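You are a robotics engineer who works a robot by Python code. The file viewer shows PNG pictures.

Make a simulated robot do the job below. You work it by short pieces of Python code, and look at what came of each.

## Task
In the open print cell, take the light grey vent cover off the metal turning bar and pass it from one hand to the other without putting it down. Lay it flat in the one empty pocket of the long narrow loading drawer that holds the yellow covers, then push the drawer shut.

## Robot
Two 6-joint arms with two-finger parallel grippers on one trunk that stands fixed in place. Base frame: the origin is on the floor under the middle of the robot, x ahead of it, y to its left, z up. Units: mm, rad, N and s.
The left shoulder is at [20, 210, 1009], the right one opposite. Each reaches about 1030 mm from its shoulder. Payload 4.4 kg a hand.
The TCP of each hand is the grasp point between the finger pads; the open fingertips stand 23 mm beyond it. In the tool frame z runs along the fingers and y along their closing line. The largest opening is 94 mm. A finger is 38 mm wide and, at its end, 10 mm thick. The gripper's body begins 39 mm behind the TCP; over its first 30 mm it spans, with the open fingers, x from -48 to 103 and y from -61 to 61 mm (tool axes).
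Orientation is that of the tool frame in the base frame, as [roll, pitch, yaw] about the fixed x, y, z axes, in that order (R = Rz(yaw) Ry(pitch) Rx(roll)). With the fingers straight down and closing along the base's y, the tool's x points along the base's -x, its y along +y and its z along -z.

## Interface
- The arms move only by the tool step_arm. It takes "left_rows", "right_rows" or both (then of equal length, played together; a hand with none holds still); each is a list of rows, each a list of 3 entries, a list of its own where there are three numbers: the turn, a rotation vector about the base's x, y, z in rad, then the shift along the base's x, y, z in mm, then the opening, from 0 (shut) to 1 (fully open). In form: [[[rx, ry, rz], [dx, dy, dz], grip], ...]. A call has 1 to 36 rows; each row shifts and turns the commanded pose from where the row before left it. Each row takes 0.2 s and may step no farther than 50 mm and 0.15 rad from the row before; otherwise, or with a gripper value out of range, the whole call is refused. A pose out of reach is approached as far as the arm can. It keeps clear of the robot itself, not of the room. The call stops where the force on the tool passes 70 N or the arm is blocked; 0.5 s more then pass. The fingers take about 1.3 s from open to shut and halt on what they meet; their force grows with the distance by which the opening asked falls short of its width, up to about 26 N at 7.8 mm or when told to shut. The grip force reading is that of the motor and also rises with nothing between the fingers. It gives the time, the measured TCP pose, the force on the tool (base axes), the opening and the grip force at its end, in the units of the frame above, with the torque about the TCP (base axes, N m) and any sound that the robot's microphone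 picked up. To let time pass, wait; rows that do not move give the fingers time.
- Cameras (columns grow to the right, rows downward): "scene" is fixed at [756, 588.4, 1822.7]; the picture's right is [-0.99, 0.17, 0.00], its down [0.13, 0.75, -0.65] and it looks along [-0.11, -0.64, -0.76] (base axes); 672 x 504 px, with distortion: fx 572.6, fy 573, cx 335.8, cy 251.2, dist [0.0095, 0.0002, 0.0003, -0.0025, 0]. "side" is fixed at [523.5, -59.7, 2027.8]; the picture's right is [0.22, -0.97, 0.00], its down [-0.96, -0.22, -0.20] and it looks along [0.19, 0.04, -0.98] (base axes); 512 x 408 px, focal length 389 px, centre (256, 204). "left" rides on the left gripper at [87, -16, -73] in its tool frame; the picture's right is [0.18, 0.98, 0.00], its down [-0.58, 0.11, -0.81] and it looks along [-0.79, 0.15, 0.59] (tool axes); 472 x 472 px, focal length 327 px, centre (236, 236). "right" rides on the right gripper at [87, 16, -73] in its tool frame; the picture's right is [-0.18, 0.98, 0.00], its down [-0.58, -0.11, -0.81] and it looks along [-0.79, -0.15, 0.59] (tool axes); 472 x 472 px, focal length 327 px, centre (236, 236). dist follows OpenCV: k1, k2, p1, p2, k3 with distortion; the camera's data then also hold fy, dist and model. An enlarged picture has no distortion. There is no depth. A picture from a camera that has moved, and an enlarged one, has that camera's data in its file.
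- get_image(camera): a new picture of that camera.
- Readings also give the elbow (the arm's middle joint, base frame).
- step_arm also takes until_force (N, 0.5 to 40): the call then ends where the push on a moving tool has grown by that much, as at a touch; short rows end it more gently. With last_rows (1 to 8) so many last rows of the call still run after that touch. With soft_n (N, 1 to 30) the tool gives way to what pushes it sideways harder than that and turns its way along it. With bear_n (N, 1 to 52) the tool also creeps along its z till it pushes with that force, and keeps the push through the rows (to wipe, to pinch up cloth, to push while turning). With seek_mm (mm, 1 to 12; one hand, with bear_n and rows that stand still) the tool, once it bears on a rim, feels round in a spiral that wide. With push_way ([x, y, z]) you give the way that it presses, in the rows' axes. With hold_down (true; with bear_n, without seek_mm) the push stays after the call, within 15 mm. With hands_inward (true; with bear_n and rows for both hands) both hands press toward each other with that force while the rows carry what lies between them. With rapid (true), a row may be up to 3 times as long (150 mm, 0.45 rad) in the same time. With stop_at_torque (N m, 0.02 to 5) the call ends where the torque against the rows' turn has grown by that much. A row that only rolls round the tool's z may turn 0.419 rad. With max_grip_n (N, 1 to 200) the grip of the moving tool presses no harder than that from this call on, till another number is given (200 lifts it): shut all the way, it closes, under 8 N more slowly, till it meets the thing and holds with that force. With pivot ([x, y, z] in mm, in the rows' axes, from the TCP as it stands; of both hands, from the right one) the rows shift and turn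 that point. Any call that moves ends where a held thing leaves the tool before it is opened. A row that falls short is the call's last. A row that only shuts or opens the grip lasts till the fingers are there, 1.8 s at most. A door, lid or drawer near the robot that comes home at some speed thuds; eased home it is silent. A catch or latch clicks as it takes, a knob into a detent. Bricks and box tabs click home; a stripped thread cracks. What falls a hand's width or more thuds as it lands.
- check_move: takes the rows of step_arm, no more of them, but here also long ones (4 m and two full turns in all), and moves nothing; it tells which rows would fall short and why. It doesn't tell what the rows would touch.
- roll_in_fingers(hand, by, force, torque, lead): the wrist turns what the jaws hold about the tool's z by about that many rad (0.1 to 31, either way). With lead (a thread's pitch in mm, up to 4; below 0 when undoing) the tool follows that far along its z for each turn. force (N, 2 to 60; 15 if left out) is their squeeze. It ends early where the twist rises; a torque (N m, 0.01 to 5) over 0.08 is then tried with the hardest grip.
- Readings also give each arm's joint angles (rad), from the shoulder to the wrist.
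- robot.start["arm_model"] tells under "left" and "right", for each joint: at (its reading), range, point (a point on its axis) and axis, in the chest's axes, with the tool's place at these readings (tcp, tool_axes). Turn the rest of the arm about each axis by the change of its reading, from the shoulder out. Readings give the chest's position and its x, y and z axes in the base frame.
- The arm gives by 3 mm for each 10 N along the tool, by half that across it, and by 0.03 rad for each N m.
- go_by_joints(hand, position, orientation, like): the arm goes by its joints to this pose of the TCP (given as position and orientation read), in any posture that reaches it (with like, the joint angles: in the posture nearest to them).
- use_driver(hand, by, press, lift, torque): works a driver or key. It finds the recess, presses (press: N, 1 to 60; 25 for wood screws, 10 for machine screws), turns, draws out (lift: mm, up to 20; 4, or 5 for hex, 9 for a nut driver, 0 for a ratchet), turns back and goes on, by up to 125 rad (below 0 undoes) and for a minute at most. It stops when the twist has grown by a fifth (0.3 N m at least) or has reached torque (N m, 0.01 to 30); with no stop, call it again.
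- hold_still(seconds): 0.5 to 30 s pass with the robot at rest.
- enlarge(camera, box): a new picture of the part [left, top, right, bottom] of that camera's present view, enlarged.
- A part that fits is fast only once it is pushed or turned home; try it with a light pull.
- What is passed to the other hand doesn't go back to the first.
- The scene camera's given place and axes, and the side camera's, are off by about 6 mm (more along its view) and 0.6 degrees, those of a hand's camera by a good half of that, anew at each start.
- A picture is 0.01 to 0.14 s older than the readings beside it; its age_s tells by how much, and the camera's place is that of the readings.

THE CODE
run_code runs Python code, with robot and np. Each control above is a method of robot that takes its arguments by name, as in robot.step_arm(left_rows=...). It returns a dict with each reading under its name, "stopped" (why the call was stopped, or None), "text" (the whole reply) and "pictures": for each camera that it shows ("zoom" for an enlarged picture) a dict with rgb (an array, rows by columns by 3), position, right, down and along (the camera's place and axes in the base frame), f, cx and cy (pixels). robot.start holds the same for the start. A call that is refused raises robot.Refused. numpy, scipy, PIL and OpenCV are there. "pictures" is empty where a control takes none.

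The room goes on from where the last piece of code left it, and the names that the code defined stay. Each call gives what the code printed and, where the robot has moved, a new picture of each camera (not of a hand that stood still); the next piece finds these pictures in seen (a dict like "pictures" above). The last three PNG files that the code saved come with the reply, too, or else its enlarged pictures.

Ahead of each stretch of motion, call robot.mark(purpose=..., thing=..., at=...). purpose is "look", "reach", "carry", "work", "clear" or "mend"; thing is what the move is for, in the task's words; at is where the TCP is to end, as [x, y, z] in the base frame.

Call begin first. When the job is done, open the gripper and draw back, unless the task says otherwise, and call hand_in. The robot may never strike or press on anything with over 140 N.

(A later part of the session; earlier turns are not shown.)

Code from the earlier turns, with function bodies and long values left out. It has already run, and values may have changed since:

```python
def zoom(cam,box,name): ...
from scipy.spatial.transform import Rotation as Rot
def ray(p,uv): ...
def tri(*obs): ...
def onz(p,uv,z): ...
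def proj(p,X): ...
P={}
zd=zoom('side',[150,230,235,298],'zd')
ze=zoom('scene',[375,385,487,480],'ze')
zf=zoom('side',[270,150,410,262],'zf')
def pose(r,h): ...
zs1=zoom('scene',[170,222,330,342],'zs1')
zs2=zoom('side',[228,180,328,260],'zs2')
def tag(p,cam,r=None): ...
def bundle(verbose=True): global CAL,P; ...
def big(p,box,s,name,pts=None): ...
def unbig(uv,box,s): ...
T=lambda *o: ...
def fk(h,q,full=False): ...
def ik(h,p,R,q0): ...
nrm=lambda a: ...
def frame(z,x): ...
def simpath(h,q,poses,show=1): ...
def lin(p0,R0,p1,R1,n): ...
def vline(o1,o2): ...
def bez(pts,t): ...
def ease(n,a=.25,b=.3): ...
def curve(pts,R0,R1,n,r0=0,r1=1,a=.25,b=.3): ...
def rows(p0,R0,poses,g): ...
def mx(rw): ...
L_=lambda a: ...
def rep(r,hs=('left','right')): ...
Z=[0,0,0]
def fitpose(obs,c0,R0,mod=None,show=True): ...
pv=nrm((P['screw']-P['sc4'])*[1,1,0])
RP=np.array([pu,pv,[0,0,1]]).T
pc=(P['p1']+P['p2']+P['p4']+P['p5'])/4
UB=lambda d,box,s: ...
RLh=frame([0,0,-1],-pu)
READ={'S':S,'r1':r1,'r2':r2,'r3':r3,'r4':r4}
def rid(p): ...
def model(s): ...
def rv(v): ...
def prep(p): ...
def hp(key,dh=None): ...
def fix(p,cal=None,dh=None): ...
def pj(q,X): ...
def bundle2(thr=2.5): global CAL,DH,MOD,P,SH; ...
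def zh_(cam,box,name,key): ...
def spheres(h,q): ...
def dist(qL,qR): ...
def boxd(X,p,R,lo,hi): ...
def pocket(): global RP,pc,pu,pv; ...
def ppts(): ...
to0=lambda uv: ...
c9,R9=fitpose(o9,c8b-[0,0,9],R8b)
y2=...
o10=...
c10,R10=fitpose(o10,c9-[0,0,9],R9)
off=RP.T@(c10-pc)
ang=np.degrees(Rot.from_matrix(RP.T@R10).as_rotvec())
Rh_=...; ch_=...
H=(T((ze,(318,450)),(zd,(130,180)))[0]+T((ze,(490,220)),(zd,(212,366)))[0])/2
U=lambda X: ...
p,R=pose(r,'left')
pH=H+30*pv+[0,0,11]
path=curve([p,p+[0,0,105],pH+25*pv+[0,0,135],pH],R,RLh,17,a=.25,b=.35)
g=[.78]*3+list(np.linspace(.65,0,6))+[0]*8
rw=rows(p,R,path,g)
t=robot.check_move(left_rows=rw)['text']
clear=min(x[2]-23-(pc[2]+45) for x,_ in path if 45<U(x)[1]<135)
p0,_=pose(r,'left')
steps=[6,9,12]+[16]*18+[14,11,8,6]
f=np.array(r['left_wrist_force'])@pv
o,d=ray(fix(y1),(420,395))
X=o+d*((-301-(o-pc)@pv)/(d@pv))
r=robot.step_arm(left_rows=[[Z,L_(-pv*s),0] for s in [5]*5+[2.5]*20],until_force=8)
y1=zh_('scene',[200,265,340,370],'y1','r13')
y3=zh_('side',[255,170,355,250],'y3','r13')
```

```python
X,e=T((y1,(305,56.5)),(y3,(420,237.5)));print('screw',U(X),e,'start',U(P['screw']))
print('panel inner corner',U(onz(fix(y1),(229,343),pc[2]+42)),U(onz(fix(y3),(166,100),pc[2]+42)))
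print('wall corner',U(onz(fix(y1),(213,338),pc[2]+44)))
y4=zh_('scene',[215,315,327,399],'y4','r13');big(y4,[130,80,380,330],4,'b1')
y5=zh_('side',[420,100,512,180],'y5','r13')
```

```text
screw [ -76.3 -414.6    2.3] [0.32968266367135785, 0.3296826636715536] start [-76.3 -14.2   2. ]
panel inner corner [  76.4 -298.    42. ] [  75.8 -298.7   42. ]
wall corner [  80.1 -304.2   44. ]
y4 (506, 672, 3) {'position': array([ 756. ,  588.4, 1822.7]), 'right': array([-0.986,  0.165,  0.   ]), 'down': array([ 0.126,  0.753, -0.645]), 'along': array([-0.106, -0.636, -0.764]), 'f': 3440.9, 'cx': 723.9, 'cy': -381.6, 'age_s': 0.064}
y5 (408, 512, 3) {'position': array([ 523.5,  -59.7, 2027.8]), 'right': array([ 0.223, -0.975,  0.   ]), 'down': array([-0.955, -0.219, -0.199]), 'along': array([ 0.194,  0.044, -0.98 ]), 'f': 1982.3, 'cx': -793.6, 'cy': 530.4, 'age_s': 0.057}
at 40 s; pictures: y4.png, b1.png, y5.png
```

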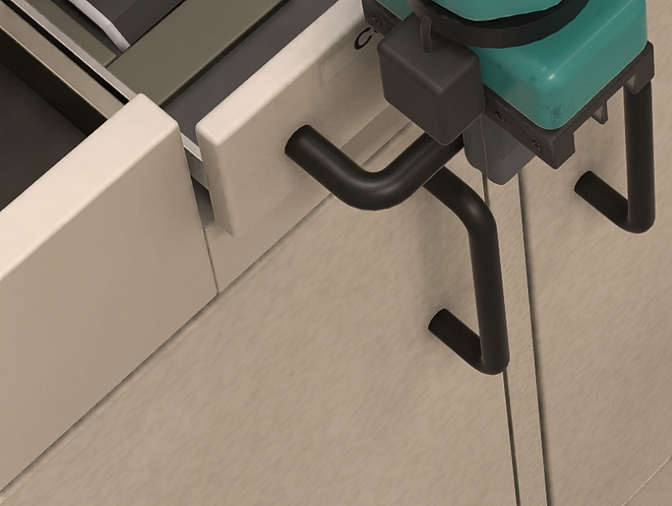

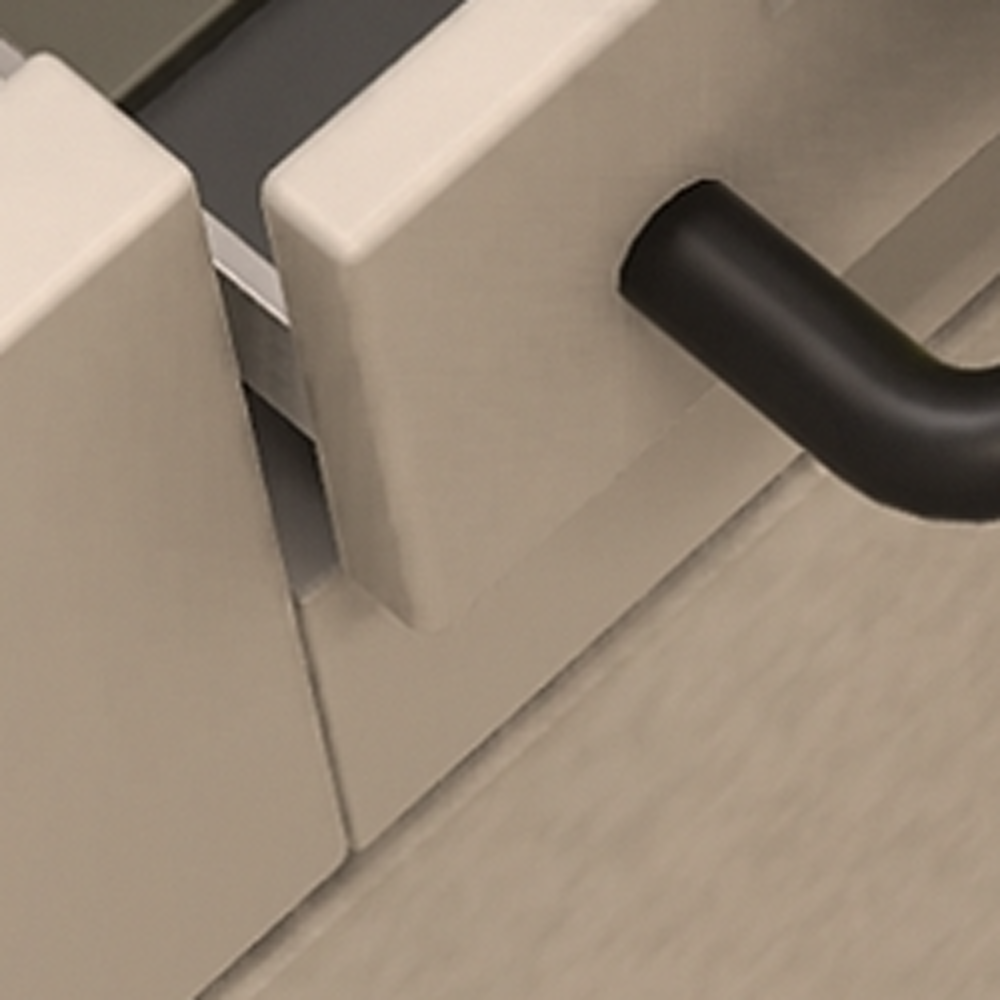

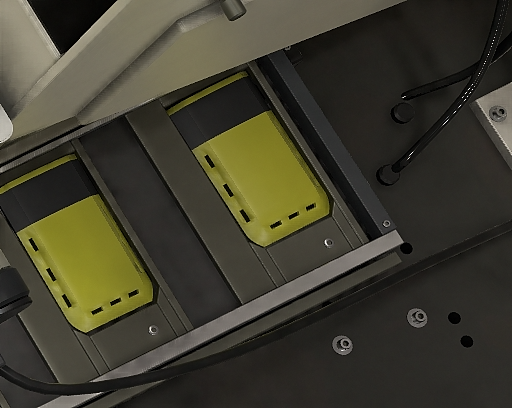

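```python
p,R=pose(r,'left');pe=p+130*pv+[0,0,140]
path=curve([p,p+70*pv+[0,0,20],pe],R,R,11,a=.35,b=.35)
robot.mark(purpose='clear',thing='loading drawer',at=L_(pe))
r=robot.step_arm(left_rows=rows(p,R,path,[0,0,0,.15,.35,.55,.75,.9,1,1,1]),right_rows=[[Z,Z,float(g)] for g in np.minimum(1,np.linspace(.42,1.15,11))]);rep(r)
y1=zh_('scene',[200,265,340,370],'y1','r14')
y3=zh_('side',[255,170,355,250],'y3','r14')
y5=zh_('side',[270,60,500,250],'y5','r14')
```

```text
t 43.2 stopped None []
left [642.8, 1.4, 871.7] [3.138, 0.0, -2.465] F [0.5, -0.4, 0.2] T [0.01, -0.03, 0.01] gap 93.8 0.1 q [-0.419, 0.932, 0.0, 1.663, -0.478, 0.756, 1.48]
right [619.0, -212.1, 1111.6] [1.827, 0.097, 1.895] F [0.2, 0.4, -0.5] T [-0.01, -0.03, -0.03] gap 94.1 0.0 q [0.131, 0.314, 0.0, 2.098, 2.546, 0.564, -1.62]
y1 (506, 672, 3) {'position': array([ 756. ,  588.4, 1822.7]), 'right': array([-0.986,  0.165,  0.   ]), 'down': array([ 0.126,  0.753, -0.645]), 'along': array([-0.106, -0.636, -0.764]), 'f': 2753.5, 'cx': 651.3, 'cy': -65.6, 'age_s': 0.106}
y3 (408, 512, 3) {'position': array([ 523.5,  -59.7, 2027.8]), 'right': array([ 0.223, -0.975,  0.   ]), 'down': array([-0.955, -0.219, -0.199]), 'along': array([ 0.194,  0.044, -0.98 ]), 'f': 1982.3, 'cx': 6.1, 'cy': 173.4, 'age_s': 0.1}
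y5 (408, 512, 3) {'position': array([ 523.5,  -59.7, 2027.8]), 'right': array([ 0.223, -0.975,  0.   ]), 'down': array([-0.955, -0.219, -0.199]), 'along': array([ 0.194,  0.044, -0.98 ]), 'f': 834.7, 'cx': -21.0, 'cy': 309.2, 'age_s': 0.1}
at 43 s; pictures: scene, right, left, side, y1.png, y3.png, y5.png
```

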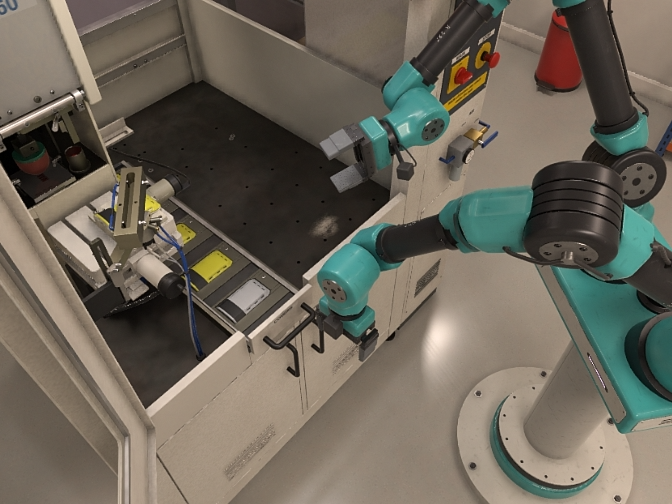

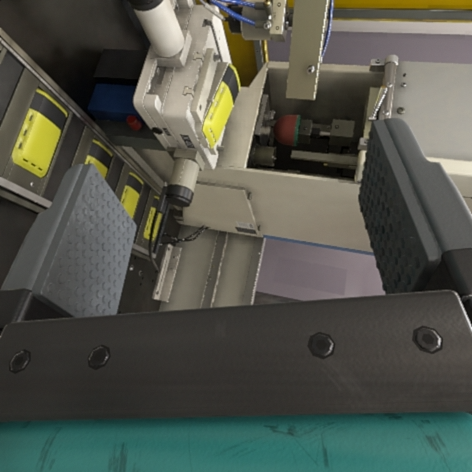

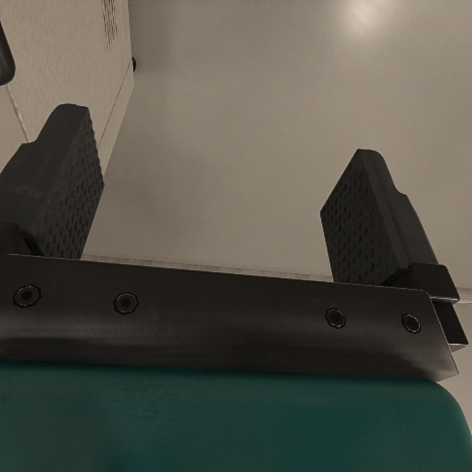

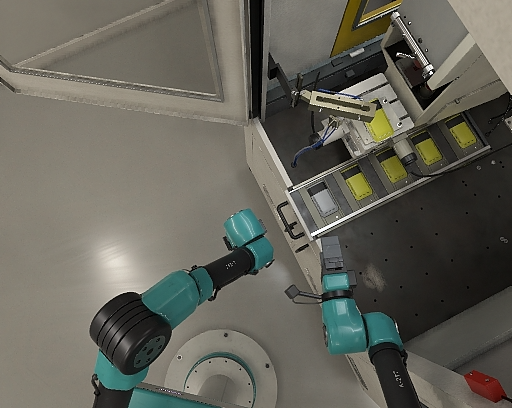

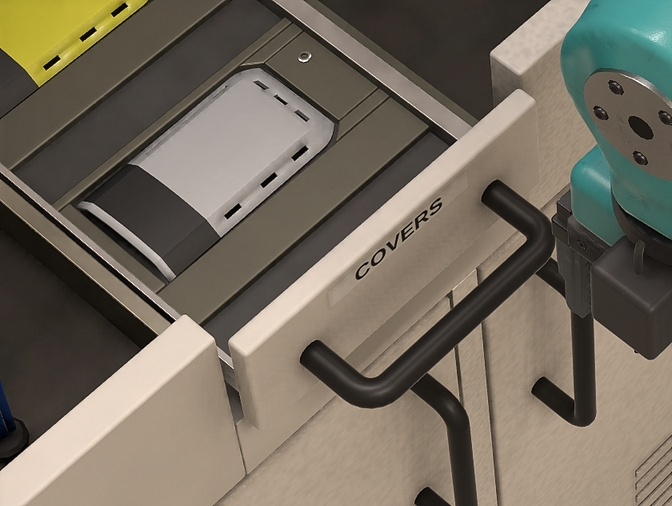

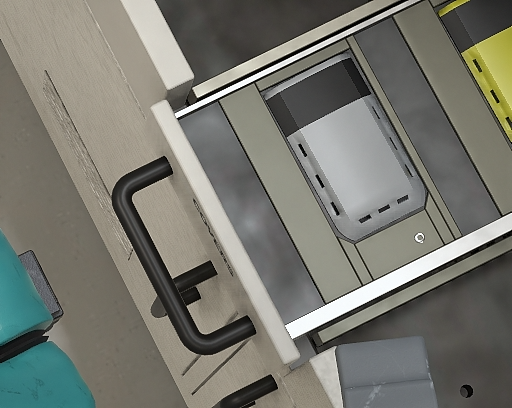

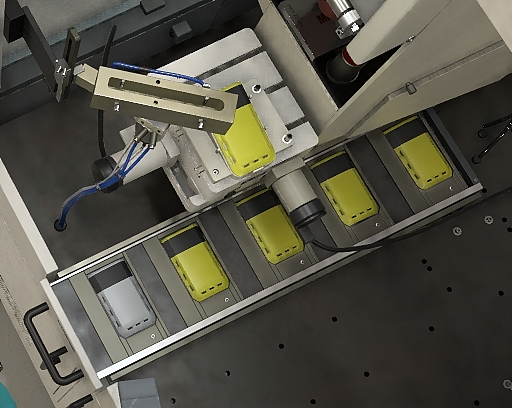

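Request:
hand_in()

```text
Handed in.
```

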